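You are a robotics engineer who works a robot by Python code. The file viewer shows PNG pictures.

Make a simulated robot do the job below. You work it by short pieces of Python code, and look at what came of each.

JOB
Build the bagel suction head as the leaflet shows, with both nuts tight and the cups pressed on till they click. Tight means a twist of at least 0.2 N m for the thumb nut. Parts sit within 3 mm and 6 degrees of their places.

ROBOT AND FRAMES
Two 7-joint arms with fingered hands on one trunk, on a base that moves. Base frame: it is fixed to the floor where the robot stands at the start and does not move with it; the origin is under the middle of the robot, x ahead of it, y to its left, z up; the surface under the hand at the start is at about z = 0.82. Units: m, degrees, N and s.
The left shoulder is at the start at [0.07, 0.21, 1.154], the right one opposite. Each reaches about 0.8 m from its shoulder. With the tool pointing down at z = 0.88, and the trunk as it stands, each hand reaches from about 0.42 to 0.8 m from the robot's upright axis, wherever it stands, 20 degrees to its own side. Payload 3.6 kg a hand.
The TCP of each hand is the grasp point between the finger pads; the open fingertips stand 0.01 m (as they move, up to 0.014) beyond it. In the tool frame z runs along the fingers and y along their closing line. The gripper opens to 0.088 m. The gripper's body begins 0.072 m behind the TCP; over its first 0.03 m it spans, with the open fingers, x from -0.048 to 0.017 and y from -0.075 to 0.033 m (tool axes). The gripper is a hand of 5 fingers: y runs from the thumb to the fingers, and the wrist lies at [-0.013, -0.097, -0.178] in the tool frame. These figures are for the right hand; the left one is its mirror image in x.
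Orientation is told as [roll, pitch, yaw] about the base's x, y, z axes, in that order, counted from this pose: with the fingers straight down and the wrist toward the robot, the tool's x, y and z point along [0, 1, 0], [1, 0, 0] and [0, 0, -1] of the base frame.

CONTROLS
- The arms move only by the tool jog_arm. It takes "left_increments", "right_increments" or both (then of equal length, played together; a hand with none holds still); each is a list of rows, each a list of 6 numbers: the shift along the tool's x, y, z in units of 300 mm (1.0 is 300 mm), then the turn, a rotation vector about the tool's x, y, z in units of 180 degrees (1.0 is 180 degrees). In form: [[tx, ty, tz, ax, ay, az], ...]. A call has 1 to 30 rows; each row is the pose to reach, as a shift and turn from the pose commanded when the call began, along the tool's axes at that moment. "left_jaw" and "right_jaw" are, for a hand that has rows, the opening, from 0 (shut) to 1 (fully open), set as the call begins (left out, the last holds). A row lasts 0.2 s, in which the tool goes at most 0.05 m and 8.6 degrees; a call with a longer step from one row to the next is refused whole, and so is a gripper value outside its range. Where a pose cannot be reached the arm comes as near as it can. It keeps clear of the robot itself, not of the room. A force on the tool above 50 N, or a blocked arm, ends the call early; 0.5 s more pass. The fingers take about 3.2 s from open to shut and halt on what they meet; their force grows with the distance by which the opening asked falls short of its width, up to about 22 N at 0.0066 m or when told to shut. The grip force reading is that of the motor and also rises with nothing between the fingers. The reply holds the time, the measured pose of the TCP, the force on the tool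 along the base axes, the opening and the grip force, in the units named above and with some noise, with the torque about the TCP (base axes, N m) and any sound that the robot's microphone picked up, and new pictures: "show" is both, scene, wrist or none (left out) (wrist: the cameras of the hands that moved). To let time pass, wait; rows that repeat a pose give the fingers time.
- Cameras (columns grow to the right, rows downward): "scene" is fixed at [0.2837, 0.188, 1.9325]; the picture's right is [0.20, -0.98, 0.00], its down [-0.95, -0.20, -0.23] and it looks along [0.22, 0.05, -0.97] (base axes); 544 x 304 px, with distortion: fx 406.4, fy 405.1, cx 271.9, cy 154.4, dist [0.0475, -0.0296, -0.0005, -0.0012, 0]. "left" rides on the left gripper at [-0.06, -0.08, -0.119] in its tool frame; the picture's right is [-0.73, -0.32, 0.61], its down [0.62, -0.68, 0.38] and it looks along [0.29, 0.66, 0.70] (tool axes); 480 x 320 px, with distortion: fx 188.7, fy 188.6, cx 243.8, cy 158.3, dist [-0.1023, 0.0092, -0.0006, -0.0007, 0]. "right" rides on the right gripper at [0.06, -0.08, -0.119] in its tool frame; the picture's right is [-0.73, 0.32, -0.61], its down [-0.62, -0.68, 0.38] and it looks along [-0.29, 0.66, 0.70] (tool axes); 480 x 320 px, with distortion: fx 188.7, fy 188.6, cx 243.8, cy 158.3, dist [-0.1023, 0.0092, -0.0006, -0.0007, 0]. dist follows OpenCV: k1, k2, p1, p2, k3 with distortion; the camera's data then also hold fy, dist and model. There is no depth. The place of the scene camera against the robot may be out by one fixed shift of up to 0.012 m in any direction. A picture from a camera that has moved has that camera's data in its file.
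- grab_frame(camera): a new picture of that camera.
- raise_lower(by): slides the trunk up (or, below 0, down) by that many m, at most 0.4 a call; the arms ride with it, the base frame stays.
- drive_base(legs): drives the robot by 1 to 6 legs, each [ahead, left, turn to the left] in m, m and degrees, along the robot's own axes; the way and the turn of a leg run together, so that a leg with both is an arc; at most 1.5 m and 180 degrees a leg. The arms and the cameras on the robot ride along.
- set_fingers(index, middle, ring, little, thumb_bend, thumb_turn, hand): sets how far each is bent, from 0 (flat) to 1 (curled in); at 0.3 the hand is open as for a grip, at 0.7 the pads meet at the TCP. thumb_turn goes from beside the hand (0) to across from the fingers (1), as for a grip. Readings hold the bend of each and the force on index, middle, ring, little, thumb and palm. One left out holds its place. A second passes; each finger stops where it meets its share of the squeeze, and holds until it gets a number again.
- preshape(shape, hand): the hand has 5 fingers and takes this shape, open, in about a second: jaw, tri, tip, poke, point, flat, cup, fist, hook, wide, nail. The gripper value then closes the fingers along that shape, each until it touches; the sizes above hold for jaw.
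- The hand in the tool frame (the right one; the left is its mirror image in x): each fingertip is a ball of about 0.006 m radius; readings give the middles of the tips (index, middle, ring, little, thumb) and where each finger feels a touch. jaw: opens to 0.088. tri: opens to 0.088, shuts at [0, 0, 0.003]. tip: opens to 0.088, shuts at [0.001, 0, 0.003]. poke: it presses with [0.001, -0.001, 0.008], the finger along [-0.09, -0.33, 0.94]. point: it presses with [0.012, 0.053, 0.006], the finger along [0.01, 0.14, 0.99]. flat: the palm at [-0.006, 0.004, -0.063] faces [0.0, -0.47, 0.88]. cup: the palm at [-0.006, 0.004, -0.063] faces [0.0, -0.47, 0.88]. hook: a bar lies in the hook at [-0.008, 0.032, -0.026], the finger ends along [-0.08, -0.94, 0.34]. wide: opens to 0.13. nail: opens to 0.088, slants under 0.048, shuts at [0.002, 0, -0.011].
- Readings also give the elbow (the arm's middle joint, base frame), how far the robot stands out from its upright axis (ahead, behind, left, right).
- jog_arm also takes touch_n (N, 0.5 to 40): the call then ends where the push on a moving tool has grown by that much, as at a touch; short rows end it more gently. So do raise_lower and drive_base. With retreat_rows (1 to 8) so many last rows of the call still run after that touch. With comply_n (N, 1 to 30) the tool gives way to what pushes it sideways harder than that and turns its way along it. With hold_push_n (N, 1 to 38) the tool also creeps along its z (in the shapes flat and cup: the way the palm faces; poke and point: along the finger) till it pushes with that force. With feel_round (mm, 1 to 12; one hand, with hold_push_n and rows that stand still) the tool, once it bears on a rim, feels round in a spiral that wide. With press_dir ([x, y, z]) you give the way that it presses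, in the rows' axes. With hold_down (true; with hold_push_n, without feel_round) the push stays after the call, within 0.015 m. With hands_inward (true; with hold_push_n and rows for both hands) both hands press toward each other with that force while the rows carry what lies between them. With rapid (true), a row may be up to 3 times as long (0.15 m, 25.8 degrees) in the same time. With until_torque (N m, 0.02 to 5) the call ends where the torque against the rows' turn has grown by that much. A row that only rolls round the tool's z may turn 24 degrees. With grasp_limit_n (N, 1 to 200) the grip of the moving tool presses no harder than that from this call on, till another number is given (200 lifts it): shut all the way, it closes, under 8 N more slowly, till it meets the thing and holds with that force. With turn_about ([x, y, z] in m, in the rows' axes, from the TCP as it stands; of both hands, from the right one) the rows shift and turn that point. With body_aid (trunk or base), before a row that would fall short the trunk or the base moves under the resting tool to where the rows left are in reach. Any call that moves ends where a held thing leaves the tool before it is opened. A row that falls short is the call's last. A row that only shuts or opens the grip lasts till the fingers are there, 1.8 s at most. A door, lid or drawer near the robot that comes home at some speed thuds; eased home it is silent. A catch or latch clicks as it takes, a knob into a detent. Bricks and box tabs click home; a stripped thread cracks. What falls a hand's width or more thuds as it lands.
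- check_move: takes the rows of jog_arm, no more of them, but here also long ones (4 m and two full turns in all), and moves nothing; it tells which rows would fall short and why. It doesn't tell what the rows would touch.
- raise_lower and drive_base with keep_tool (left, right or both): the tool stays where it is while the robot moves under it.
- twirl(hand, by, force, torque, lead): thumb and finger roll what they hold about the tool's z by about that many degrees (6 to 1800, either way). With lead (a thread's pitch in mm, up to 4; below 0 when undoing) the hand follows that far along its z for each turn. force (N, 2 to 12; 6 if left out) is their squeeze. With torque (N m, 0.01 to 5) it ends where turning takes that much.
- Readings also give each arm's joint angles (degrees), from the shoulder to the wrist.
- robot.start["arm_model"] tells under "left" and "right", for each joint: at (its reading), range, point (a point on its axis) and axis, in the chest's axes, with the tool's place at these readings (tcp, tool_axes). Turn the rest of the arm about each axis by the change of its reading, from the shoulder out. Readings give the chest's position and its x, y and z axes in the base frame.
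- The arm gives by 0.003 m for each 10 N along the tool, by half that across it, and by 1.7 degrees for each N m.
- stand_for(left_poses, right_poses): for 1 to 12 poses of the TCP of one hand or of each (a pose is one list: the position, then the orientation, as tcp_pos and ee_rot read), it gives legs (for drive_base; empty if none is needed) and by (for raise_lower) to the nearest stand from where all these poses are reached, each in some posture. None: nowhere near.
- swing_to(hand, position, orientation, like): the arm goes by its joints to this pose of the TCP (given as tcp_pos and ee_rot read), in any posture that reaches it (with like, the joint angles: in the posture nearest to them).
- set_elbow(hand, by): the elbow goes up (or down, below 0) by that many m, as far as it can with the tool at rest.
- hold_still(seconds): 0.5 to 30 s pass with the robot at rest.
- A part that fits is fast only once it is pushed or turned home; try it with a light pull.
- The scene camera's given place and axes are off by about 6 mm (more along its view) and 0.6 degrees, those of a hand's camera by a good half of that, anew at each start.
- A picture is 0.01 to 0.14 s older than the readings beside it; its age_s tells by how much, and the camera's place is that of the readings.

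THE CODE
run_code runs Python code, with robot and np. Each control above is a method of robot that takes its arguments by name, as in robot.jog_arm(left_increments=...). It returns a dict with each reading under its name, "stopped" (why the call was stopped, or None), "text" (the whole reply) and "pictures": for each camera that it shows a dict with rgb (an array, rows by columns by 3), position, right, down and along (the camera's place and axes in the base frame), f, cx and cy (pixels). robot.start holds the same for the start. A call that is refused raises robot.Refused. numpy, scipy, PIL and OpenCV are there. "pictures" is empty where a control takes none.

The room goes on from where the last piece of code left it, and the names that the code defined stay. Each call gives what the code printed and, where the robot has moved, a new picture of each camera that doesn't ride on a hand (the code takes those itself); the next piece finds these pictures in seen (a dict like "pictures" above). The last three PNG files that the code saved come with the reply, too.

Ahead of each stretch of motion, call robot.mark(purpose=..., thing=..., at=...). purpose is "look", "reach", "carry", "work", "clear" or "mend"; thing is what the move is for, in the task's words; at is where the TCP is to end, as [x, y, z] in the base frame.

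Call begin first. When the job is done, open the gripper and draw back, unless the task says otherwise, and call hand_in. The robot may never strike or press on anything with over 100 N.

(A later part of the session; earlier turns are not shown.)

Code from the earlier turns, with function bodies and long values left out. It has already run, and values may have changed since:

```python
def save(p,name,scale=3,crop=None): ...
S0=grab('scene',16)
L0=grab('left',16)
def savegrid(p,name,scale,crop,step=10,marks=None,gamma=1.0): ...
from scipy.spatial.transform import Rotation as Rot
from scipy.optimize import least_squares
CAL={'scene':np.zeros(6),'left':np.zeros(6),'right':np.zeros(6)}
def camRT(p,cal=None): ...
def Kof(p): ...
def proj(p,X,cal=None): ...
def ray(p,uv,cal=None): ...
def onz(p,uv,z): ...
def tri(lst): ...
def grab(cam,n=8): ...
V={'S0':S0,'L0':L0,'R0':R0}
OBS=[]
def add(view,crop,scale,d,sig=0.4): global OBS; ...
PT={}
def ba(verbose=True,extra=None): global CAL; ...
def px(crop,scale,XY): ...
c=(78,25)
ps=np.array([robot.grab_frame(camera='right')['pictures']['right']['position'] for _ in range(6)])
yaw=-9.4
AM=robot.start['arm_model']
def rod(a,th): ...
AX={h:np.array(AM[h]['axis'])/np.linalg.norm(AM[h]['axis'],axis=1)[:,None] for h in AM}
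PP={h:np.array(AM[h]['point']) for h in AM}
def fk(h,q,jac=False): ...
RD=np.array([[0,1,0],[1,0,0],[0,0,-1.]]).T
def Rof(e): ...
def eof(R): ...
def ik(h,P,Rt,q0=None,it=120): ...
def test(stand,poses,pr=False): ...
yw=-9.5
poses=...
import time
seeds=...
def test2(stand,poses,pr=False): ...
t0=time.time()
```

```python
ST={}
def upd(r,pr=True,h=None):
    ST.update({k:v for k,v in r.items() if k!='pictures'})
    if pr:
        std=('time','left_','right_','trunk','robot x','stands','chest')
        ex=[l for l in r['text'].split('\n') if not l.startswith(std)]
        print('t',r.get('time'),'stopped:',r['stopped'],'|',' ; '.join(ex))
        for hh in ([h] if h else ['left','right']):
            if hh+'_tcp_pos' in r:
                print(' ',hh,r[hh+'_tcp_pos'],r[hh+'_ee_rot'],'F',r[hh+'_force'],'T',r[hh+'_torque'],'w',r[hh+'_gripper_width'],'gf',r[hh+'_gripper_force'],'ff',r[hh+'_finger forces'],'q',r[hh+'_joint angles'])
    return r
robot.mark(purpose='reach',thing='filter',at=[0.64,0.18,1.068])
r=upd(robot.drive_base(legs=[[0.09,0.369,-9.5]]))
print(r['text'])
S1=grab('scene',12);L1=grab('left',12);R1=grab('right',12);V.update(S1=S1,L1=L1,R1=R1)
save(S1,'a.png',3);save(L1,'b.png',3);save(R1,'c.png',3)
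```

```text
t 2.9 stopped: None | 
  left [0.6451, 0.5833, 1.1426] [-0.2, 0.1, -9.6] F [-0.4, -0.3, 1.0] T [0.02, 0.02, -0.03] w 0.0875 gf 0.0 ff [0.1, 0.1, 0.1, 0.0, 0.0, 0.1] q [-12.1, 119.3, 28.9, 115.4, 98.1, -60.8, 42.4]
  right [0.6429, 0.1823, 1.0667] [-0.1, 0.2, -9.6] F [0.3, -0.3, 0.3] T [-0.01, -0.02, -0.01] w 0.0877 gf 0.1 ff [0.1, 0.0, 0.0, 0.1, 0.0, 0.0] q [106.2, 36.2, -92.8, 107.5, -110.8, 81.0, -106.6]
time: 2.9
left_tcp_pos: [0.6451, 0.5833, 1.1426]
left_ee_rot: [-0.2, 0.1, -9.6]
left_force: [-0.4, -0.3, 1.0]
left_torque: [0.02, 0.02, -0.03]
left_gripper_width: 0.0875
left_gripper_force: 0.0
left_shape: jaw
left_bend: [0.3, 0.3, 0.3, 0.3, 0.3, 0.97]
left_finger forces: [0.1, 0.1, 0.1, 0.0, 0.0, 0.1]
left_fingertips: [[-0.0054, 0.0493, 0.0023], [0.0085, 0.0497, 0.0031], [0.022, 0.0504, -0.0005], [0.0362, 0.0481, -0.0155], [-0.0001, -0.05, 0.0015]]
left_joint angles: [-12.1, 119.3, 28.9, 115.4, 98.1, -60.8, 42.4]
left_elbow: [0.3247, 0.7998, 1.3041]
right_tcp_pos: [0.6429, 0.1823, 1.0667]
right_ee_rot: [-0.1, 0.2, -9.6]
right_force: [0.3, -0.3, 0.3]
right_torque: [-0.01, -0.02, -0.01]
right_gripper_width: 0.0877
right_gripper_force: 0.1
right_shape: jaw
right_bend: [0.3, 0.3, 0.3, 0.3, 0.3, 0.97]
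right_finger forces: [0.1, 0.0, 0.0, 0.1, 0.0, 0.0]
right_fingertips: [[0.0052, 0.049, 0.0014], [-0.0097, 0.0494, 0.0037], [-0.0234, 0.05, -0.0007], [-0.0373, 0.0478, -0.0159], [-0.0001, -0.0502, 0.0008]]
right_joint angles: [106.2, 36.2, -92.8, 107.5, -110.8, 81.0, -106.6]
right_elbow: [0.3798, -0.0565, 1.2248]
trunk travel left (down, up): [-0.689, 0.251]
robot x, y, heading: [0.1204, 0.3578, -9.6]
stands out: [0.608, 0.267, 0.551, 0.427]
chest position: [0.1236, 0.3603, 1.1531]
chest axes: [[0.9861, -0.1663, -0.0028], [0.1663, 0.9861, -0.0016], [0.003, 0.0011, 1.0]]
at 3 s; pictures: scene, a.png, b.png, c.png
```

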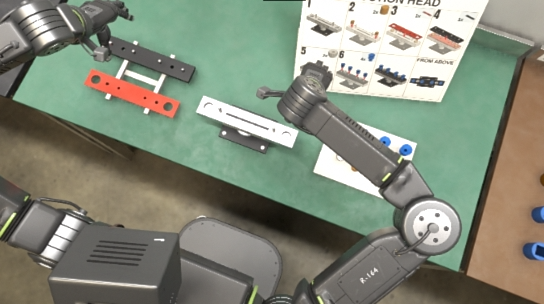

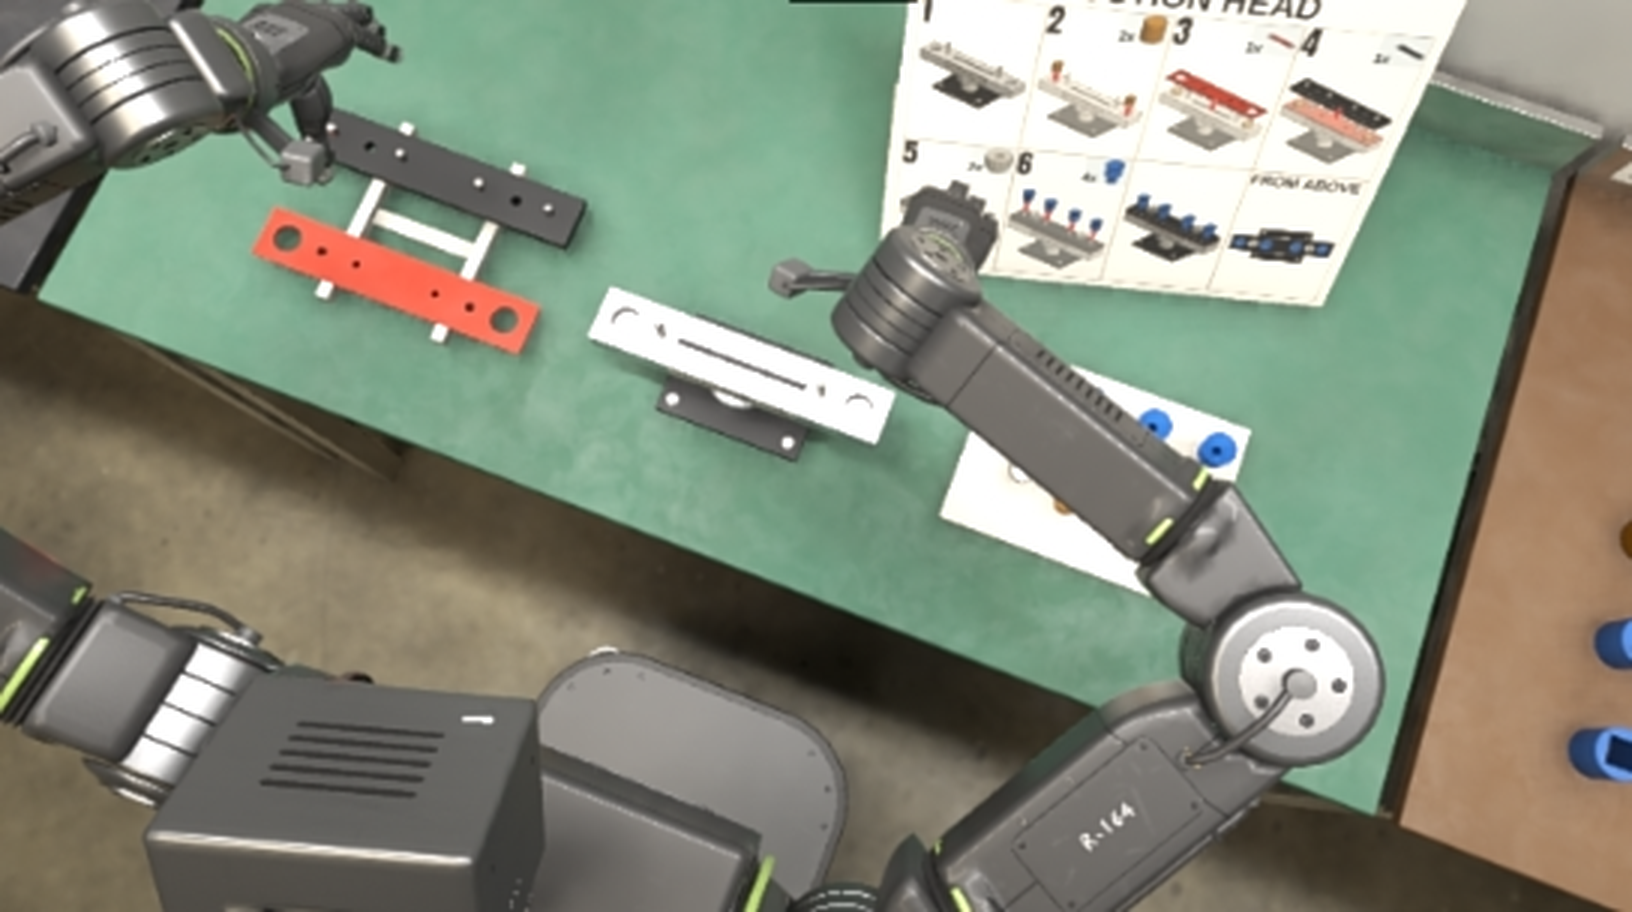

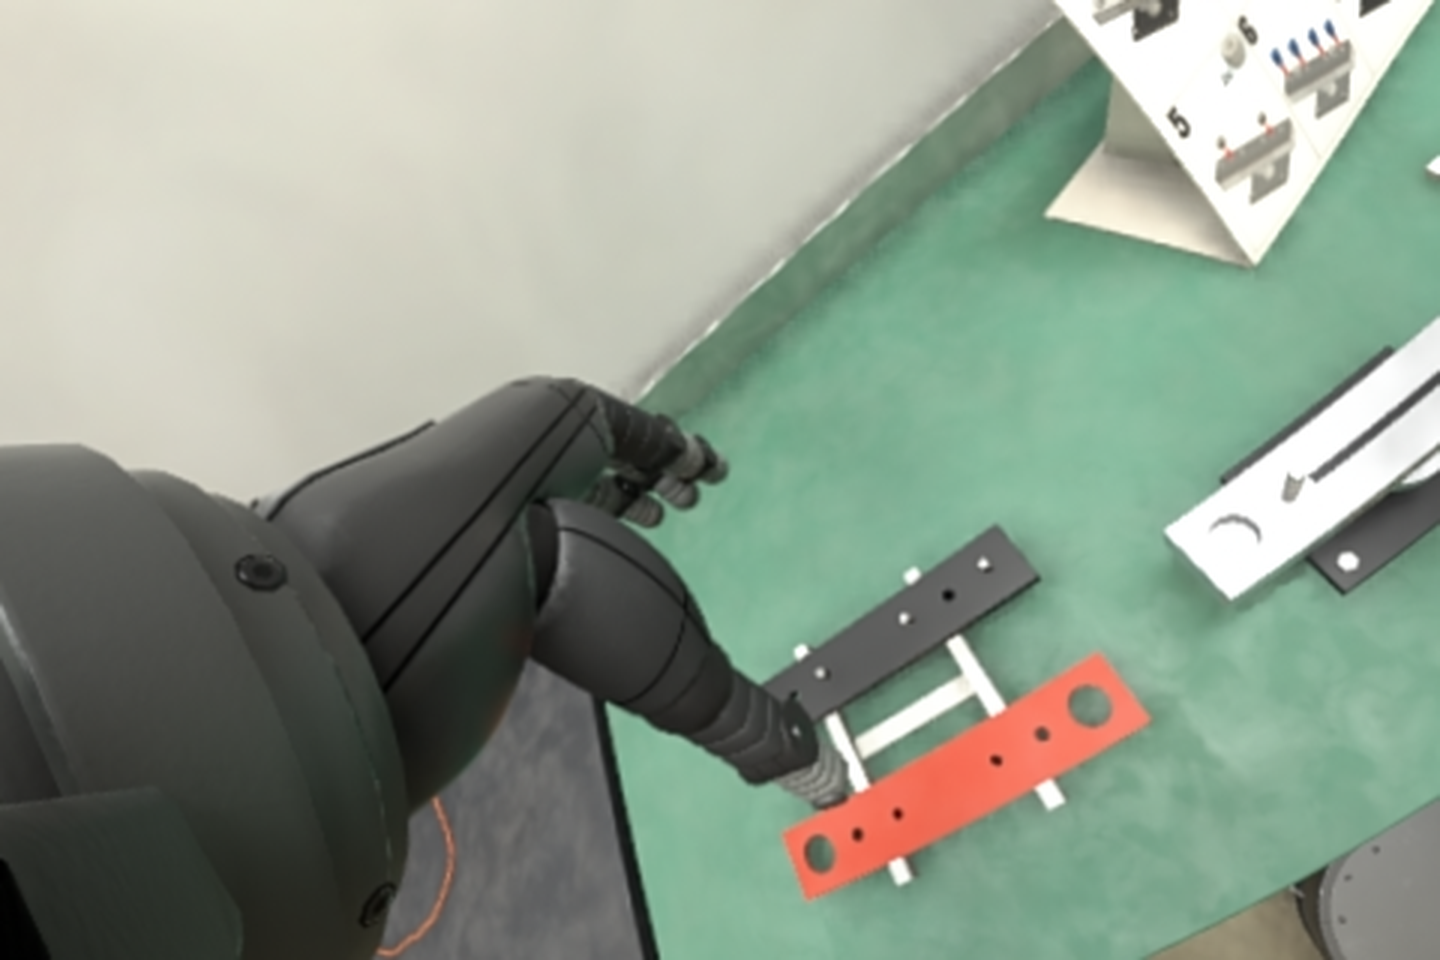

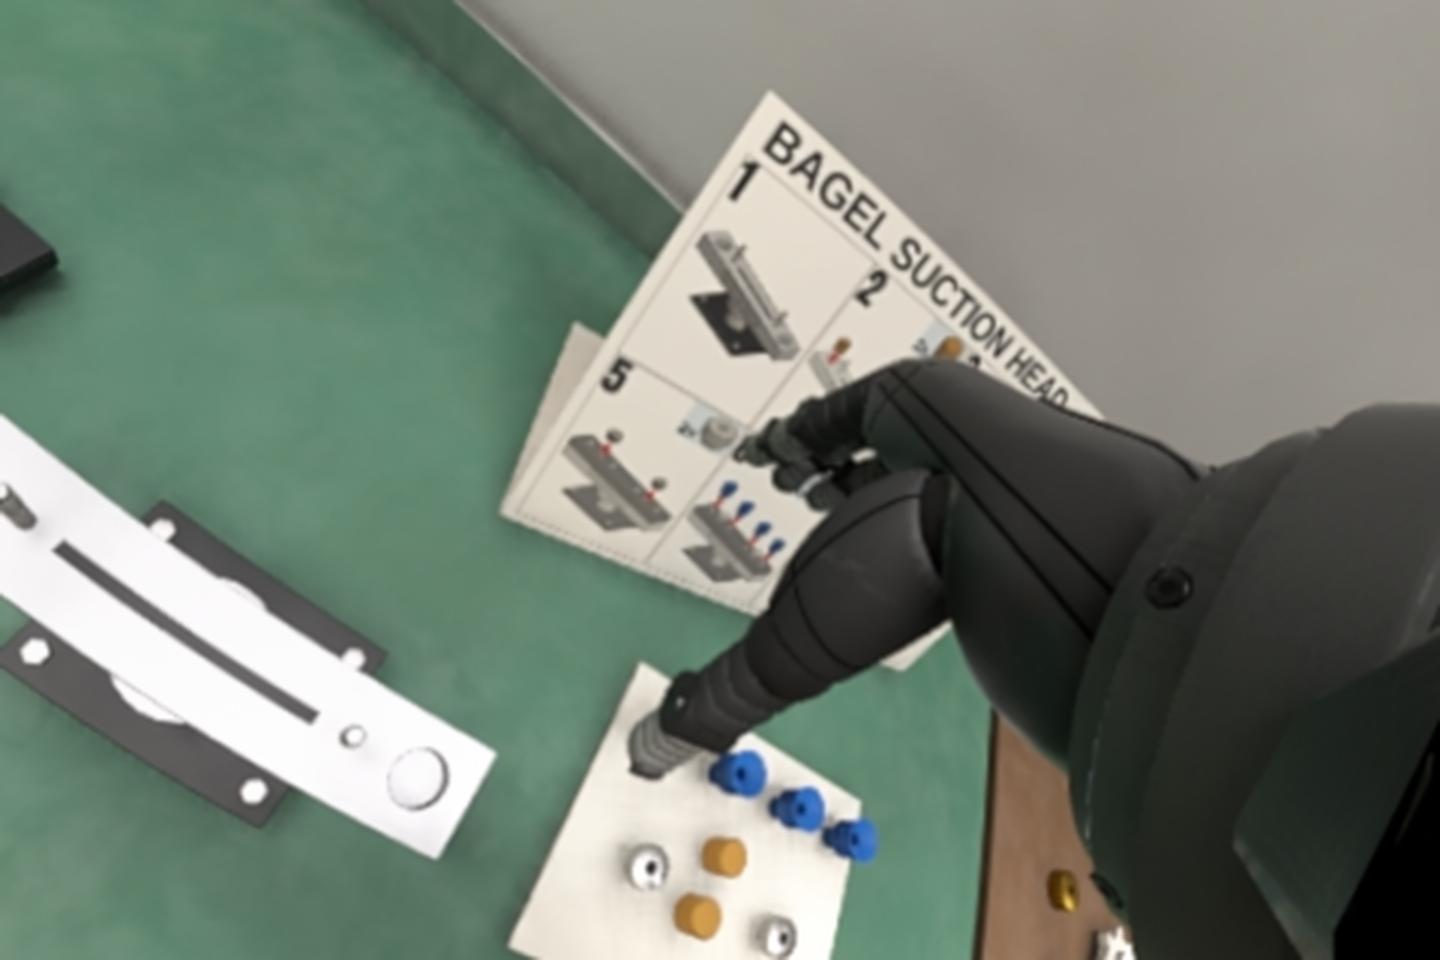

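```python
savegrid(R1,'a.png',9,(0,135,175,295),gamma=1.5)
savegrid(R1,'b.png',11,(162,212,300,320))
savegrid(L1,'c.png',11,(250,168,392,305))
```

```text
at 3 s; pictures: a.png, b.png, c.png
```

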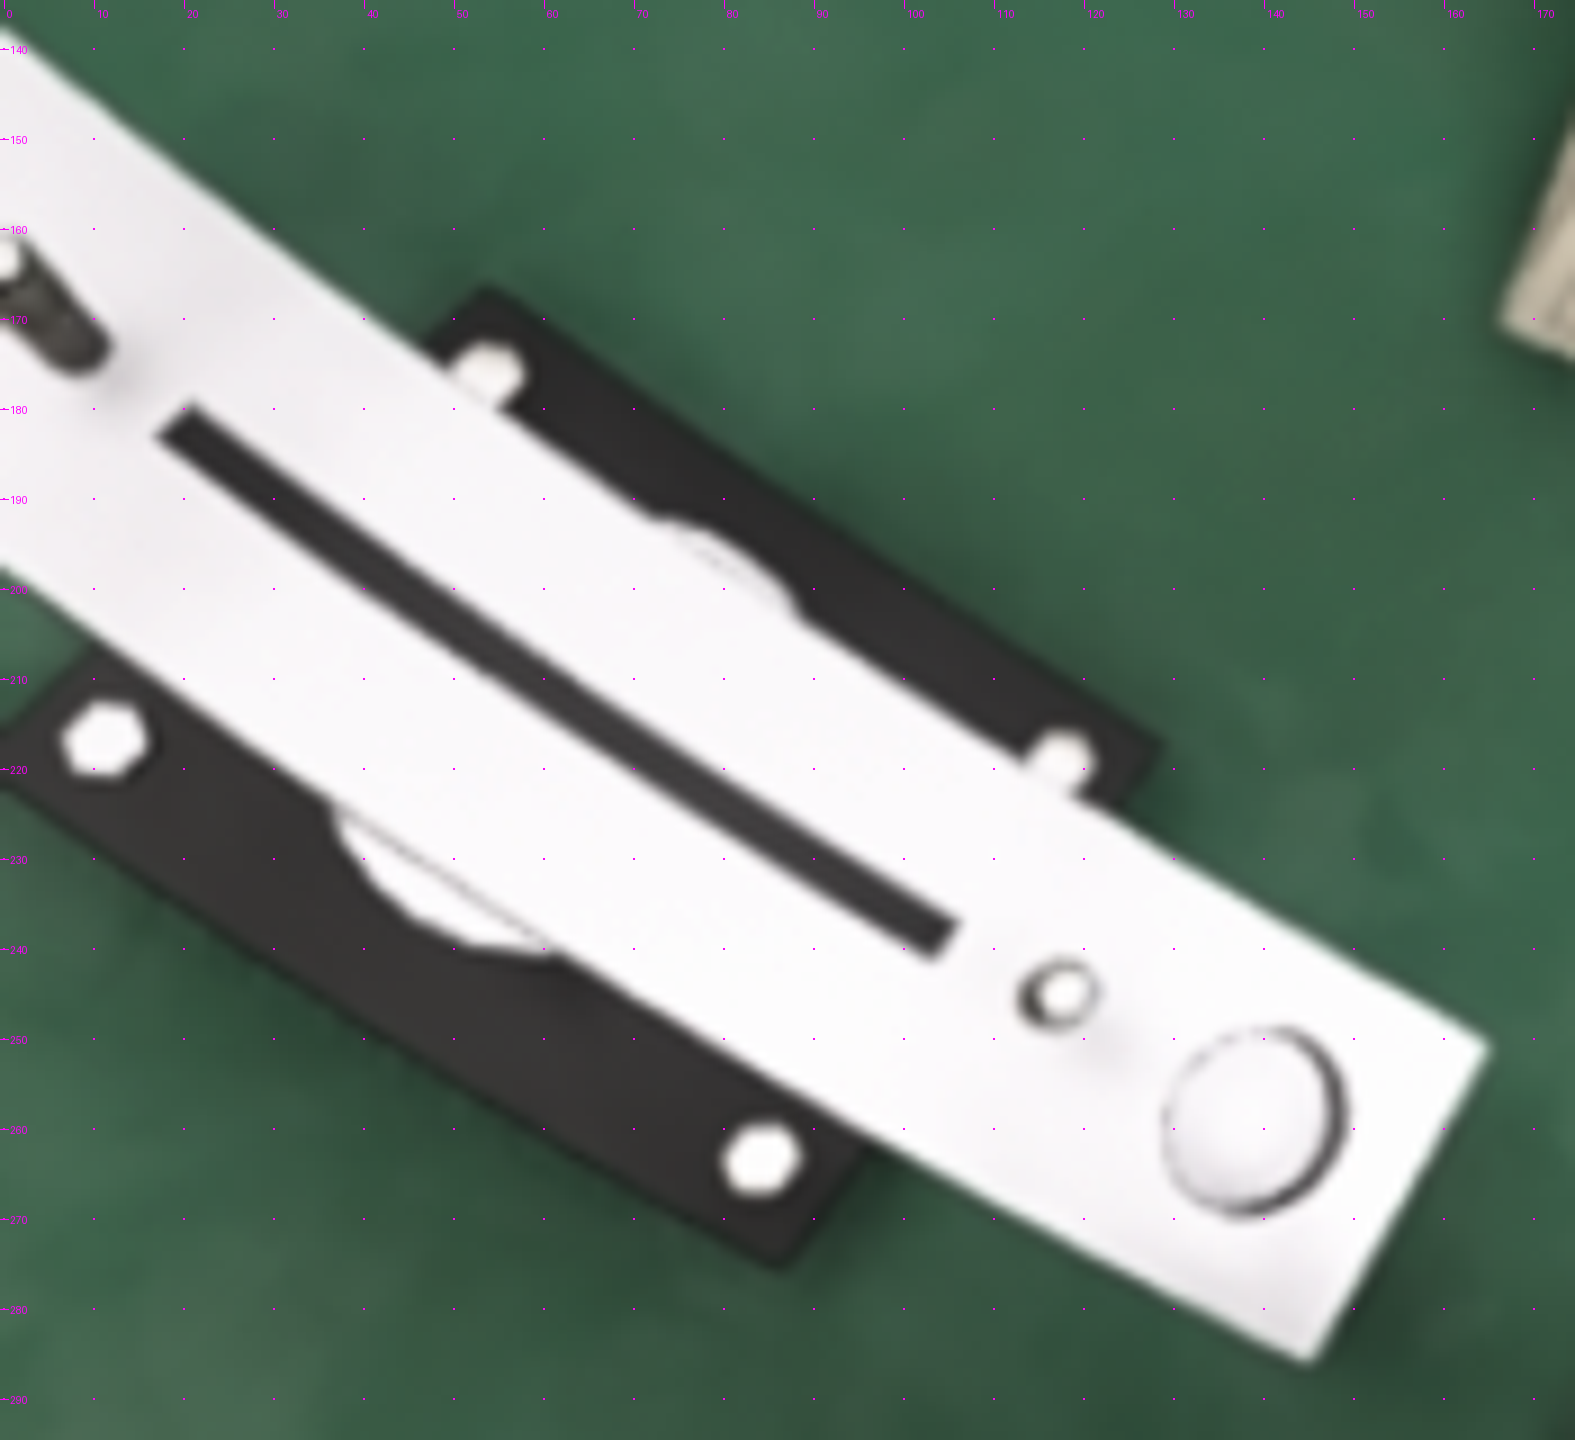

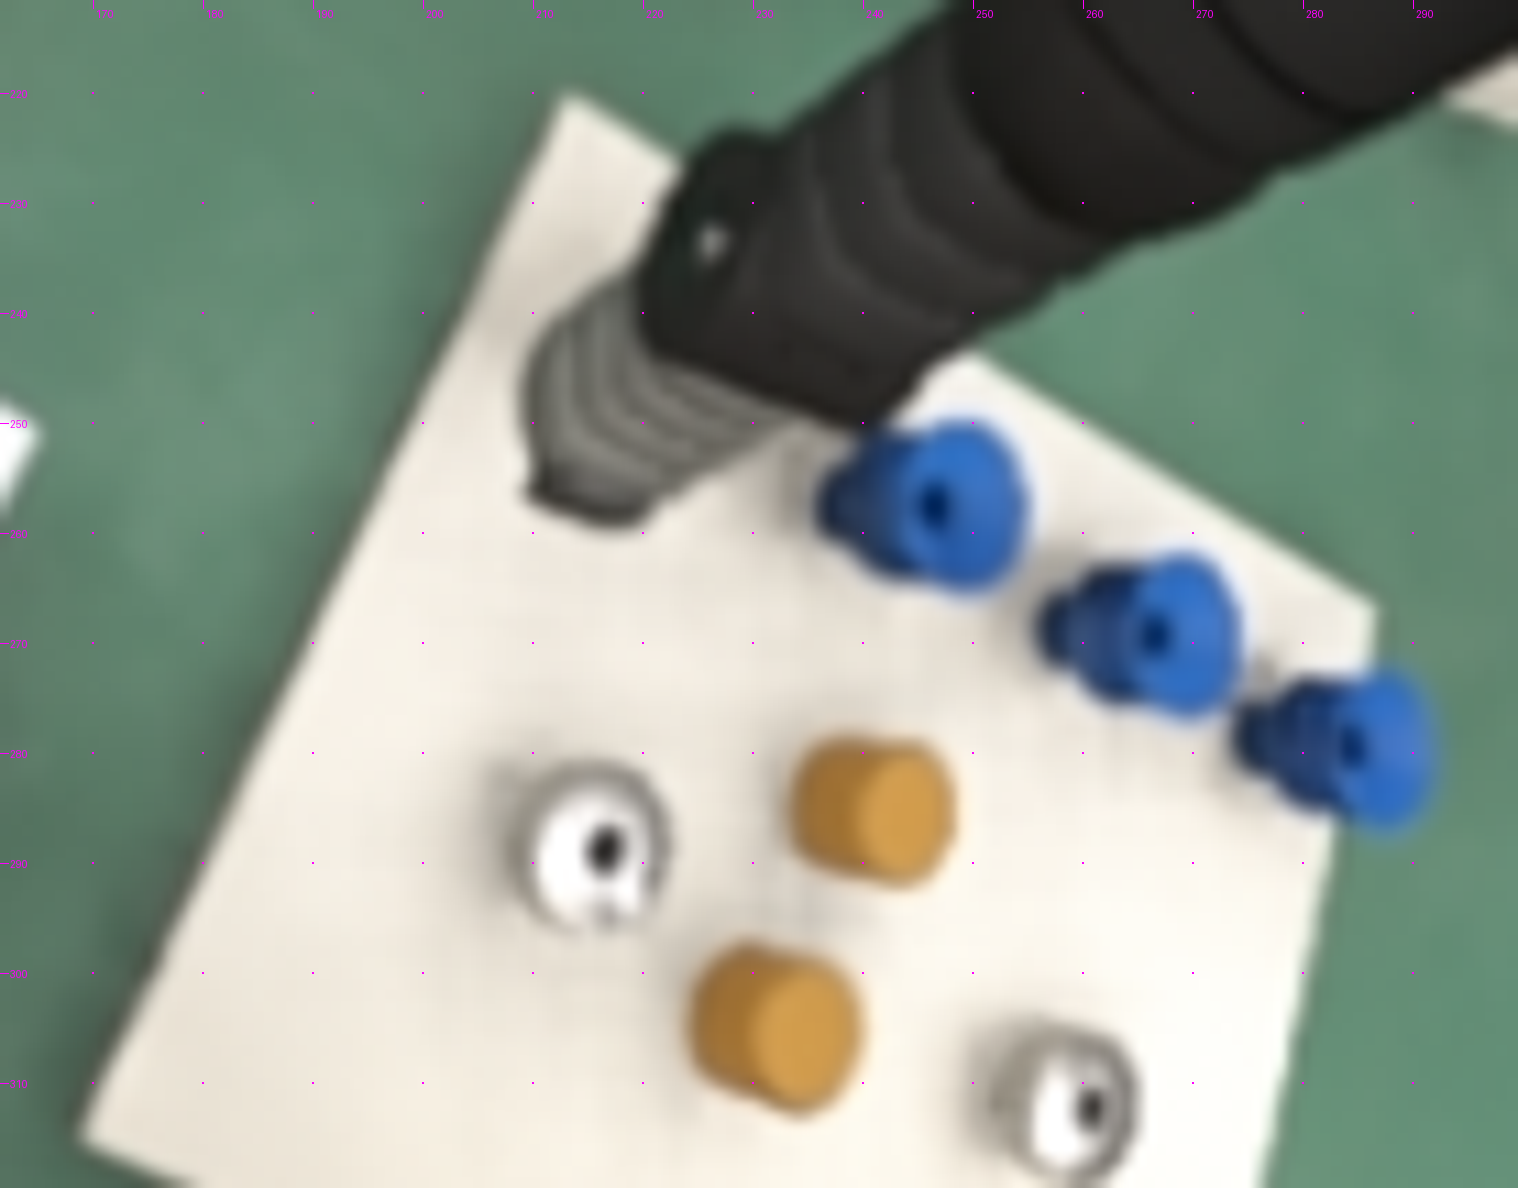

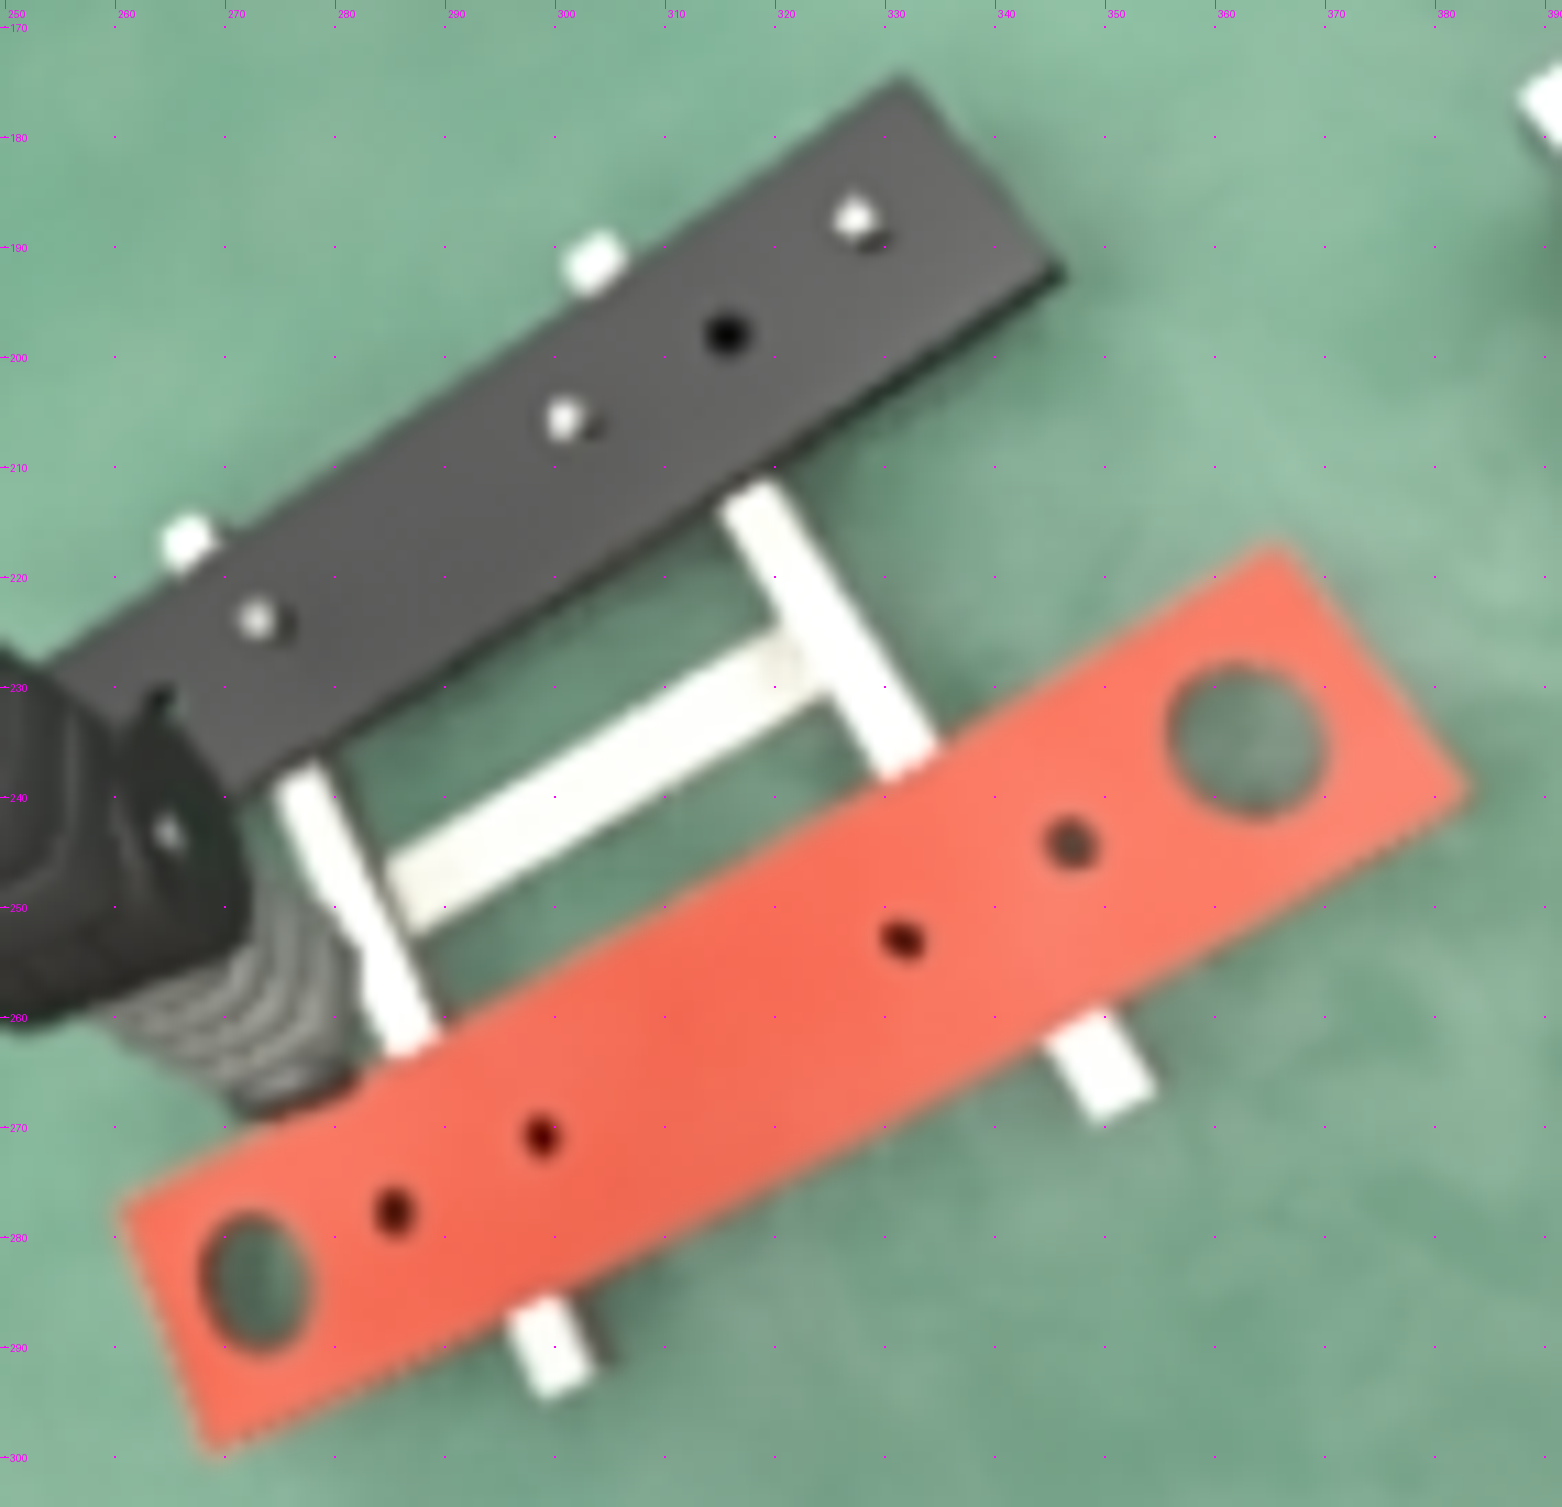

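```python
savegrid(L1,'a.png',11,(380,78,480,205),gamma=1.5)
savegrid(S1,'b.png',12,(190,80,305,160),gamma=1.5)
```

```text
at 3 s; pictures: a.png, b.png
```

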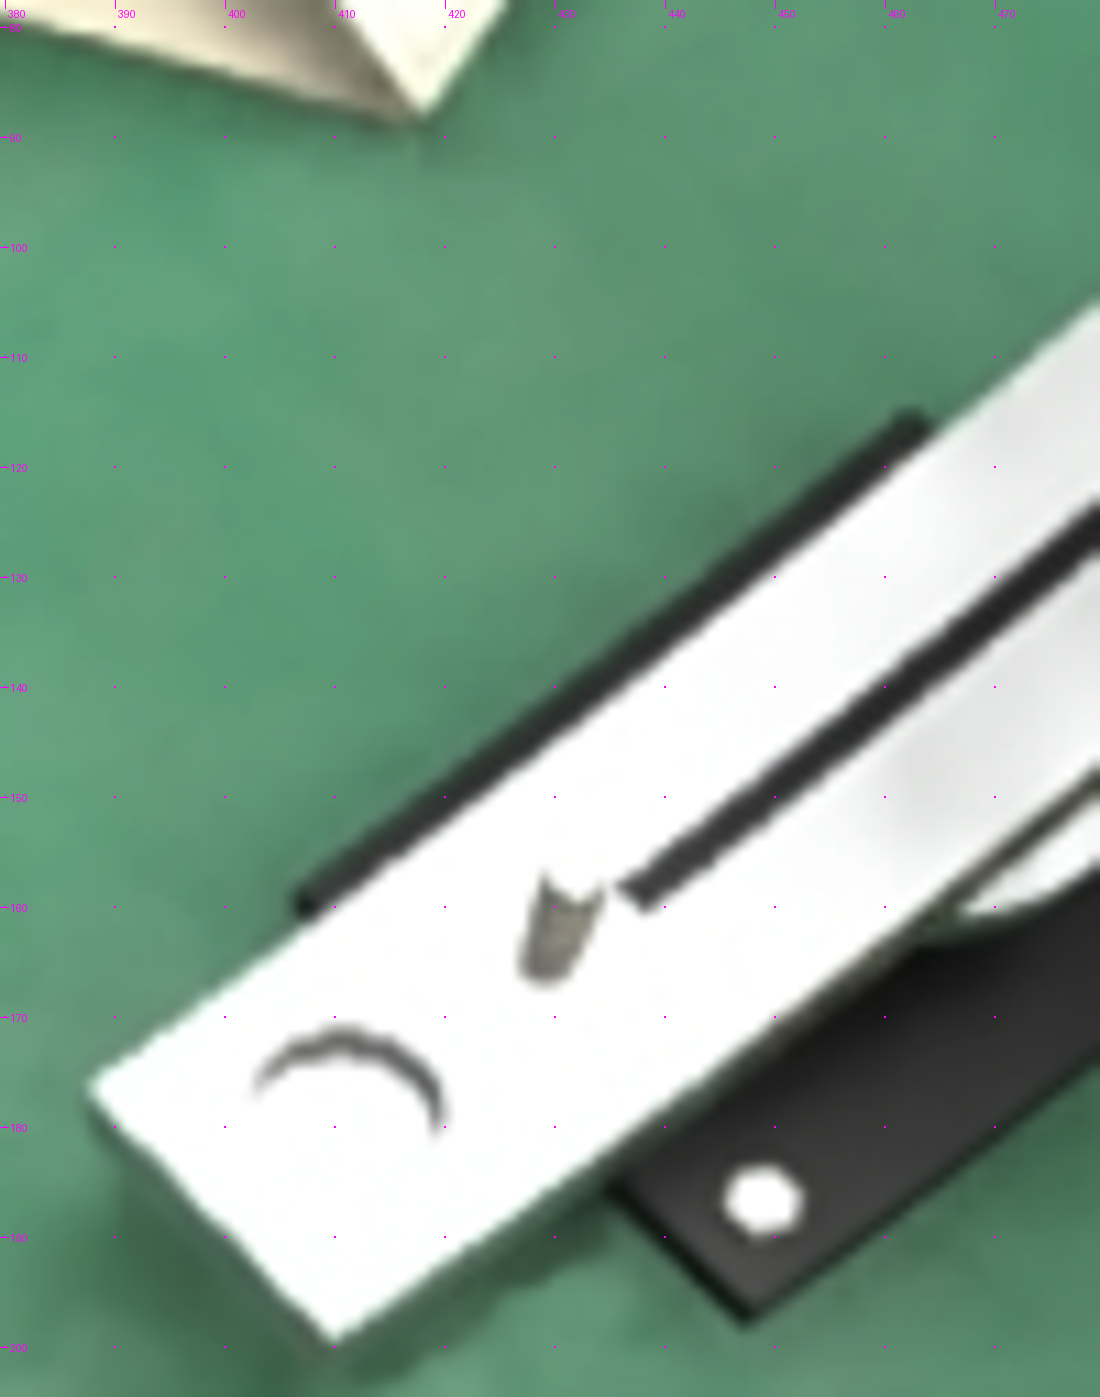

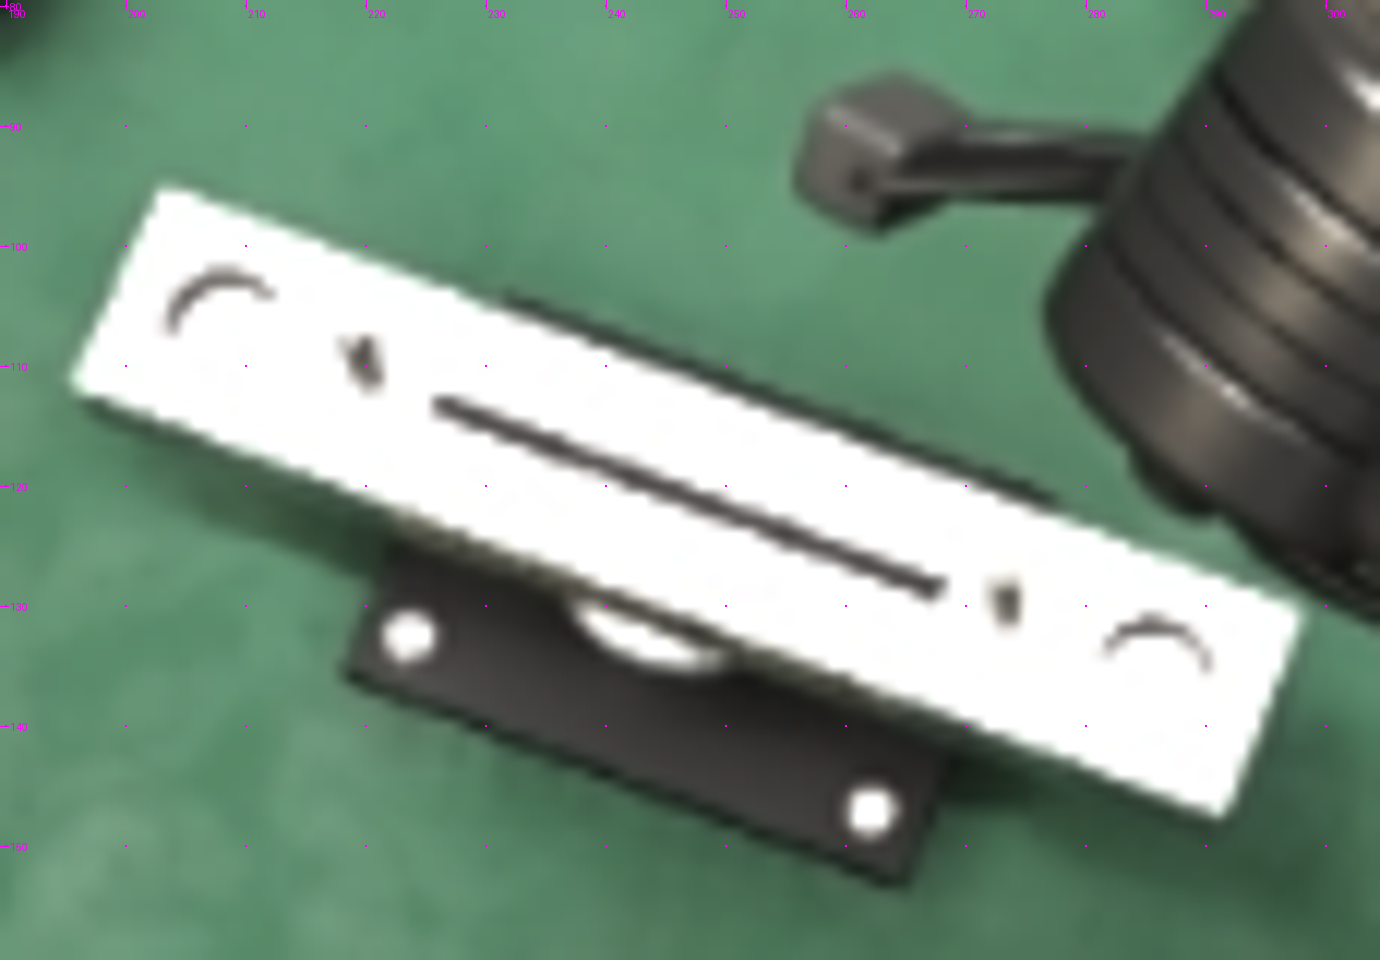

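```python
add('R1',(0,135),9,dict(bFR=(1496,1045),bNR=(1311,1367),pR=(1256,1122),slotR=(946,942),slotL=(172,419),boltL=(105,739),boltR=(762,1158),sLb=(78,346),sRt=(1066,994),sLt=(-5,257)))
add('R1',(162,212),11,dict(tTL=(568,88),tTR=(1380,604),tBL=(76,1142),c2=(935,507),c3=(1155,635),c4=(1352,748),n1=(604,849),n2=(1092,1109),f1=(906,813),f2=(807,1034)))
add('L1',(380,78),11,dict(bFL=(84,1088),bNL=(335,1346),slotL=(628,899),boltL=(764,1199),sLb=(545,963),sLt=(573,880)))
add('S0',(190,80),12,dict(slotL=(433,402),boltL=(409,635)),0.3)
add('L1',(250,168),11,dict(gFR=(1279,535),gNR=(1476,791),gNL=(210,1462),gFL=(113,1209),gH1=(256,1283),gH2=(394,1212),gH3=(542,1136),gH4=(902,940),gH5=(1071,843),gH6=(1247,741),kFR=(903,70),kH2=(727,334),kN2=(257,619),kN3=(564,419),kN4=(854,217)))
add('S0',(78,25),12,dict(gFL=(166,519),gFR=(1228,925),gNR=(1140,1126),gNL=(66,712),gH1=(213,653),gH2=(352,705),gH3=(489,757),gH4=(804,876),gH5=(942,929),gH6=(1080,979),kFR=(1405,497),kH2=(1128,503),kN2=(662,311),kN3=(977,429),kN4=(1254,531)),0.3)
def camRT(p,cal=None):
    cal=cal or CAL
    c=cal[p['cam']]
    if '_R' not in p:
        R=np.array([p['right'],p['down'],p['along']]).T
        U,_,Vt=np.linalg.svd(R);p['_R']=U@Vt
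    R=p['_R'];t=np.array(p['position'])+R@c[:3];R=R@Rot.from_rotvec(c[3:]).as_matrix()
    v=cal.get(p.get('name'))
    if v is not None:
        Rv=Rot.from_rotvec(v[3:]).as_matrix();o=p['position']+p['_R'][:,2]*.15
        t=o+Rv@(t-o)+v[:3];R=Rv@R
    return R,t
def ba(show=None,extra=None):
    global CAL
    for k in V: V[k]['name']=k
    names=sorted({o[1] for o in OBS if sum(q[1]==o[1] for q in OBS)>1})
    X0=[tri([(V[o[0]],o[2]) for o in OBS if o[1]==n]) for n in names]
    byv={}
    for o in OBS:
        if o[1] in names: byv.setdefault(o[0],[]).append(o)
    cams=['scene','left','right']+[v for v in byv if V[v]['cam']!='scene']
    sig={'scene':[.008,.008,.012]+[np.radians(.5)]*3,'left':[.003]*3+[np.radians(.3)]*3,'right':[.003]*3+[np.radians(.3)]*3}
    for c in cams[3:]: sig[c]=[.0003]*3+[np.radians(.08)]*3
    N=6*len(cams)
    pre={v:([names.index(o[1]) for o in os_],np.array([o[2] for o in os_]),np.array([o[3] for o in os_])[:,None]) for v,os_ in byv.items()}
    def f(x):
        cal={c:x[6*i:6*i+6] for i,c in enumerate(cams)};X=x[N:].reshape(-1,3)
        r=[((proj(V[v],X[ix],cal)-uv)/sg).ravel() for v,(ix,uv,sg) in pre.items()]
        for c in cams:r.append(cal[c]/sig[c])
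        D=dict(zip(names,X))
        for grp in LEVEL:
            g=[D[n][2] for n in grp if n in D]
            if len(g)>1: r.append((np.array(g)-np.mean(g))/.0002)
        if extra: r.append(extra(cal,D))
        return np.concatenate(r)
    x0=np.r_[np.concatenate([CAL.get(c,np.zeros(6)) for c in cams]),np.ravel(X0)]
    s=least_squares(f,x0,x_scale=1e-3,loss='soft_l1',f_scale=2,max_nfev=15)
    CAL={c:s.x[6*i:6*i+6] for i,c in enumerate(cams)}
    sd=np.sqrt(np.diag(np.linalg.inv(s.jac.T@s.jac)))
    for i,n in enumerate(names):
        PT[n]=s.x[N+3*i:N+3+3*i]
        if show is None or n.startswith(tuple(show)): print(n,PT[n],'sd',(sd[N+3*i:N+3+3*i]*1000).round(1),' '.join('%s%s'%(o[0],(proj(V[o[0]],PT[n])[0]-o[2]).round(1)) for o in OBS if o[1]==n))
    for i,c in enumerate(cams): print(c,(CAL[c][:3]*1000).round(1),np.degrees(CAL[c][3:]).round(2),*(('sd',(sd[6*i:6*i+3]*1000).round(1),np.degrees(sd[6*i+3:6*i+6]).round(2)) if i<3 else ()))
LEVEL=[['tTL','tTR','tBL','tBR'],['c1','c2','c3','c4'],['n1','n2'],['f1','f2'],['bFL','bFR','bNL','bNR','pR','pL','slotL','slotR','sLb','sRb'],['boltL','boltR'],['gFL','gFR','gNL','gNR']+['gH%d'%i for i in range(1,7)],['kN1','kN2','kN3','kN4'],['kFR','kH1','kH2','kFL','kNR','kNL'],['sLt','sRt']]
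ba()
```

```text
bFL [0.6464 0.4484 0.8892] sd [2.5 2.7 2.6] L0[-0.1  0.1] S0[0.7 0.7] L1[-0.9  0.2]
bFR [0.6017 0.1787 0.8892] sd [2.4 2.3 2.6] R0[-0.  -0.1] L0[ 0.3 -0.1] S0[0.1 0. ] R1[-0.2 -0.2]
bNL [0.596  0.4569 0.8892] sd [2.5 2.7 2.6] L0[0.1 0.2] S0[0.9 0.7] L1[-1.2  0.2]
bNR [0.552  0.1868 0.8891] sd [2.4 2.4 2.6] R0[-0.3 -0.3] L0[ 0.1 -0.3] S0[ 0.2 -0.2] R1[0.1 0.1]
boltL [0.5716 0.3805 0.8265] sd [2.6 2.6 2.9] L0[ 0. -0.] R1[-0.3 -0. ] L1[-0.5 -0.1] S0[0.9 0.3]
boltR [0.5529 0.2673 0.8265] sd [2.5 2.5 2.9] L0[ 0.1 -0.3] S0[ 0.3 -0.1] R1[-0.4 -0. ]
c1 [0.6507 0.0642 0.8453] sd [2.5 2.3 2.9] S0[-0.2  0. ] L0[-0.3  0.2] R0[0.4 0.4]
c2 [0.6404 0.0039 0.8453] sd [2.5 2.3 2.9] S0[-0.   0.1] L0[0.2 0.2] R0[0.3 0.2] R1[-0.2 -0.5]
c3 [ 0.6303 -0.0563  0.8453] sd [2.5 2.3 2.9] S0[-0.2 -0.1] L0[0.1 0. ] R0[0.2 0.2] R1[ 0.  -0.2]
c4 [ 0.6204 -0.1163  0.8453] sd [2.5 2.4 2.9] S0[-0.1 -0.2] L0[ 0.2 -0.2] R0[-0.1  0.3] R1[ 0.1 -0.2]
f1 [ 0.5884 -0.0075  0.8392] sd [2.5 2.3 2.9] S0[-0.1 -0.3] L0[0.1 0.1] R0[0.1 0.2] R1[0.  0.1]
f2 [0.551  0.0045 0.8392] sd [2.5 2.4 2.8] S0[-0.1 -0.2] L0[-0.   0.3] R0[0.2 0.2] R1[0.2 0. ]
gFL [0.6747 0.7859 0.8528] sd [2.9 3.7 3.8] L1[-1.8  0.1] S0[-0.2 -0.4]
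gFR [0.6286 0.5201 0.8522] sd [2.7 2.8 3.8] L1[ 0.8 -0.2] S0[-0.7 -0.5]
gH1 [0.6442 0.7637 0.8522] sd [2.8 3.6 3.8] L1[-1.   0.7] S0[ 0.5 -0. ]
gH2 [0.6383 0.7274 0.8518] sd [2.8 3.5 3.8] L1[0.1 0.3] S0[1.  0.1]
gH3 [0.6314 0.6916 0.8542] sd [2.8 3.5 4.2] L1[0.7 0.3] S0[1.  0.3]
gH4 [0.6197 0.6167 0.8522] sd [2.7 3.  3.8] L1[0.3 0.2] S0[ 0.  -0.2]
gH5 [0.6141 0.5829 0.8522] sd [2.7 2.9 3.8] L1[0.4 0.1] S0[-0.1 -0.4]
gH6 [0.6085 0.5491 0.8522] sd [2.6 2.8 3.8] L1[ 0.4 -0.1] S0[-0.3 -0.3]
gNL [0.6256 0.7966 0.85  ] sd [3.1 3.9 4.1] L1[-2.6  0.6] S0[-0.4 -0.9]
gNR [0.5803 0.5281 0.8522] sd [2.7 2.9 3.8] L1[0.9 0. ] S0[-0.6 -1.6]
kFR [0.7361 0.5031 0.8601] sd [2.9 2.8 4.8] L1[-0.  -1.2] S0[-0.6  0.2]
kH2 [0.7211 0.5652 0.8601] sd [2.9 2.9 4.8] L1[-0.  -0.5] S0[-0.3  0.3]
kN2 [0.7307 0.6693 0.8858] sd [4.2 4.1 7.2] L1[1.1 0.2] S0[0.4 1.7]
kN3 [0.7216 0.5961 0.8852] sd [3.7 3.3 7.2] L1[ 0.  -1.1] S0[-0.8  0.1]
kN4 [0.7123 0.5302 0.8848] sd [3.7 3.  7.2] L1[ 0.  -1.7] S0[-1.4 -0.6]
n1 [0.5719 0.0506 0.8355] sd [2.5 2.3 2.9] S0[0.1 0.1] L0[-0.   0.2] R0[0.2 0.1] R1[-0.1 -0.1]
n2 [ 0.5468 -0.0659  0.8354] sd [2.6 2.4 2.9] S0[-0.1 -0. ] L0[ 0.2 -0.1] R0[ 0. -0.] R1[ 0.  -0.1]
pR [0.5805 0.2078 0.8891] sd [2.4 2.4 2.6] R0[-0.2 -0.2] L0[ 0.1 -0.5] R1[0.  0.1]
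sLb [0.6114 0.3918 0.8892] sd [2.4 2.5 2.6] L0[0.5 0.1] R1[0.  0.2] L1[-0.5  0. ]
sLt [0.6116 0.3917 0.92  ] sd [2.4 2.5 2.7] R1[0.1 0.3] L1[-0.4  0.1]
sRb [0.587  0.243  0.8891] sd [2.4 2.4 2.6] R0[-0.  -0.1] L0[-0.1 -0.2]
slotL [0.609  0.377  0.8892] sd [2.4 2.5 2.6] L0[0.1 0. ] R1[-0.1 -0.1] L1[-0.5  0.1] S0[0.7 0.5]
slotR [0.5895 0.2581 0.8892] sd [2.4 2.4 2.6] L0[ 0.2 -0.1] S0[0.3 0.5] R1[-0.2 -0.5]
tBL [0.5146 0.1174 0.8166] sd [2.6 2.4 2.9] S0[0.3 0.3] L0[-0.1 -0.2] R0[0.1 0.1] R1[-0.7 -0.3]
tBR [ 0.4743 -0.1238  0.8165] sd [2.7 2.6 2.9] S0[-0.1 -0. ] R0[0.2 0.1]
tTL [0.6961 0.0877 0.8166] sd [2.6 2.3 2.9] S0[-0.1  0.3] L0[-0.2  0.2] R0[0.5 0.3] R1[-0.1 -0.3]
tTR [ 0.6558 -0.1542  0.8165] sd [2.7 2.5 2.9] S0[-0.1 -0.1] R0[ 0.2 -0.1] R1[0.3 0.3]
scene [ 1.6 -5.2  6.4] [-0.25  0.07 -0.11] sd [4.3 5.4 3.3] [0.28 0.21 0.12]
left [-1.  -3.  -1.6] [-0.06 -0.22 -0.59] sd [2.3 2.6 2.3] [0.2  0.2  0.17]
right [-2.8  0.2 -2.7] [-0.14 -0.04  0.33] sd [2.5 2.2 2.3] [0.18 0.18 0.15]
L0 [-0.2 -0.5 -0.1] [-0.13  0.05 -0.03]
R0 [-0.1 -0.8  0.1] [-0.11  0.   -0.04]
R1 [ 0.1  1.  -0.1] [ 0.14 -0.03  0.04]
L1 [0.3 0.3 0.1] [ 0.15 -0.06  0.12]
at 3 s; pictures: none, as the robot has not moved
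```

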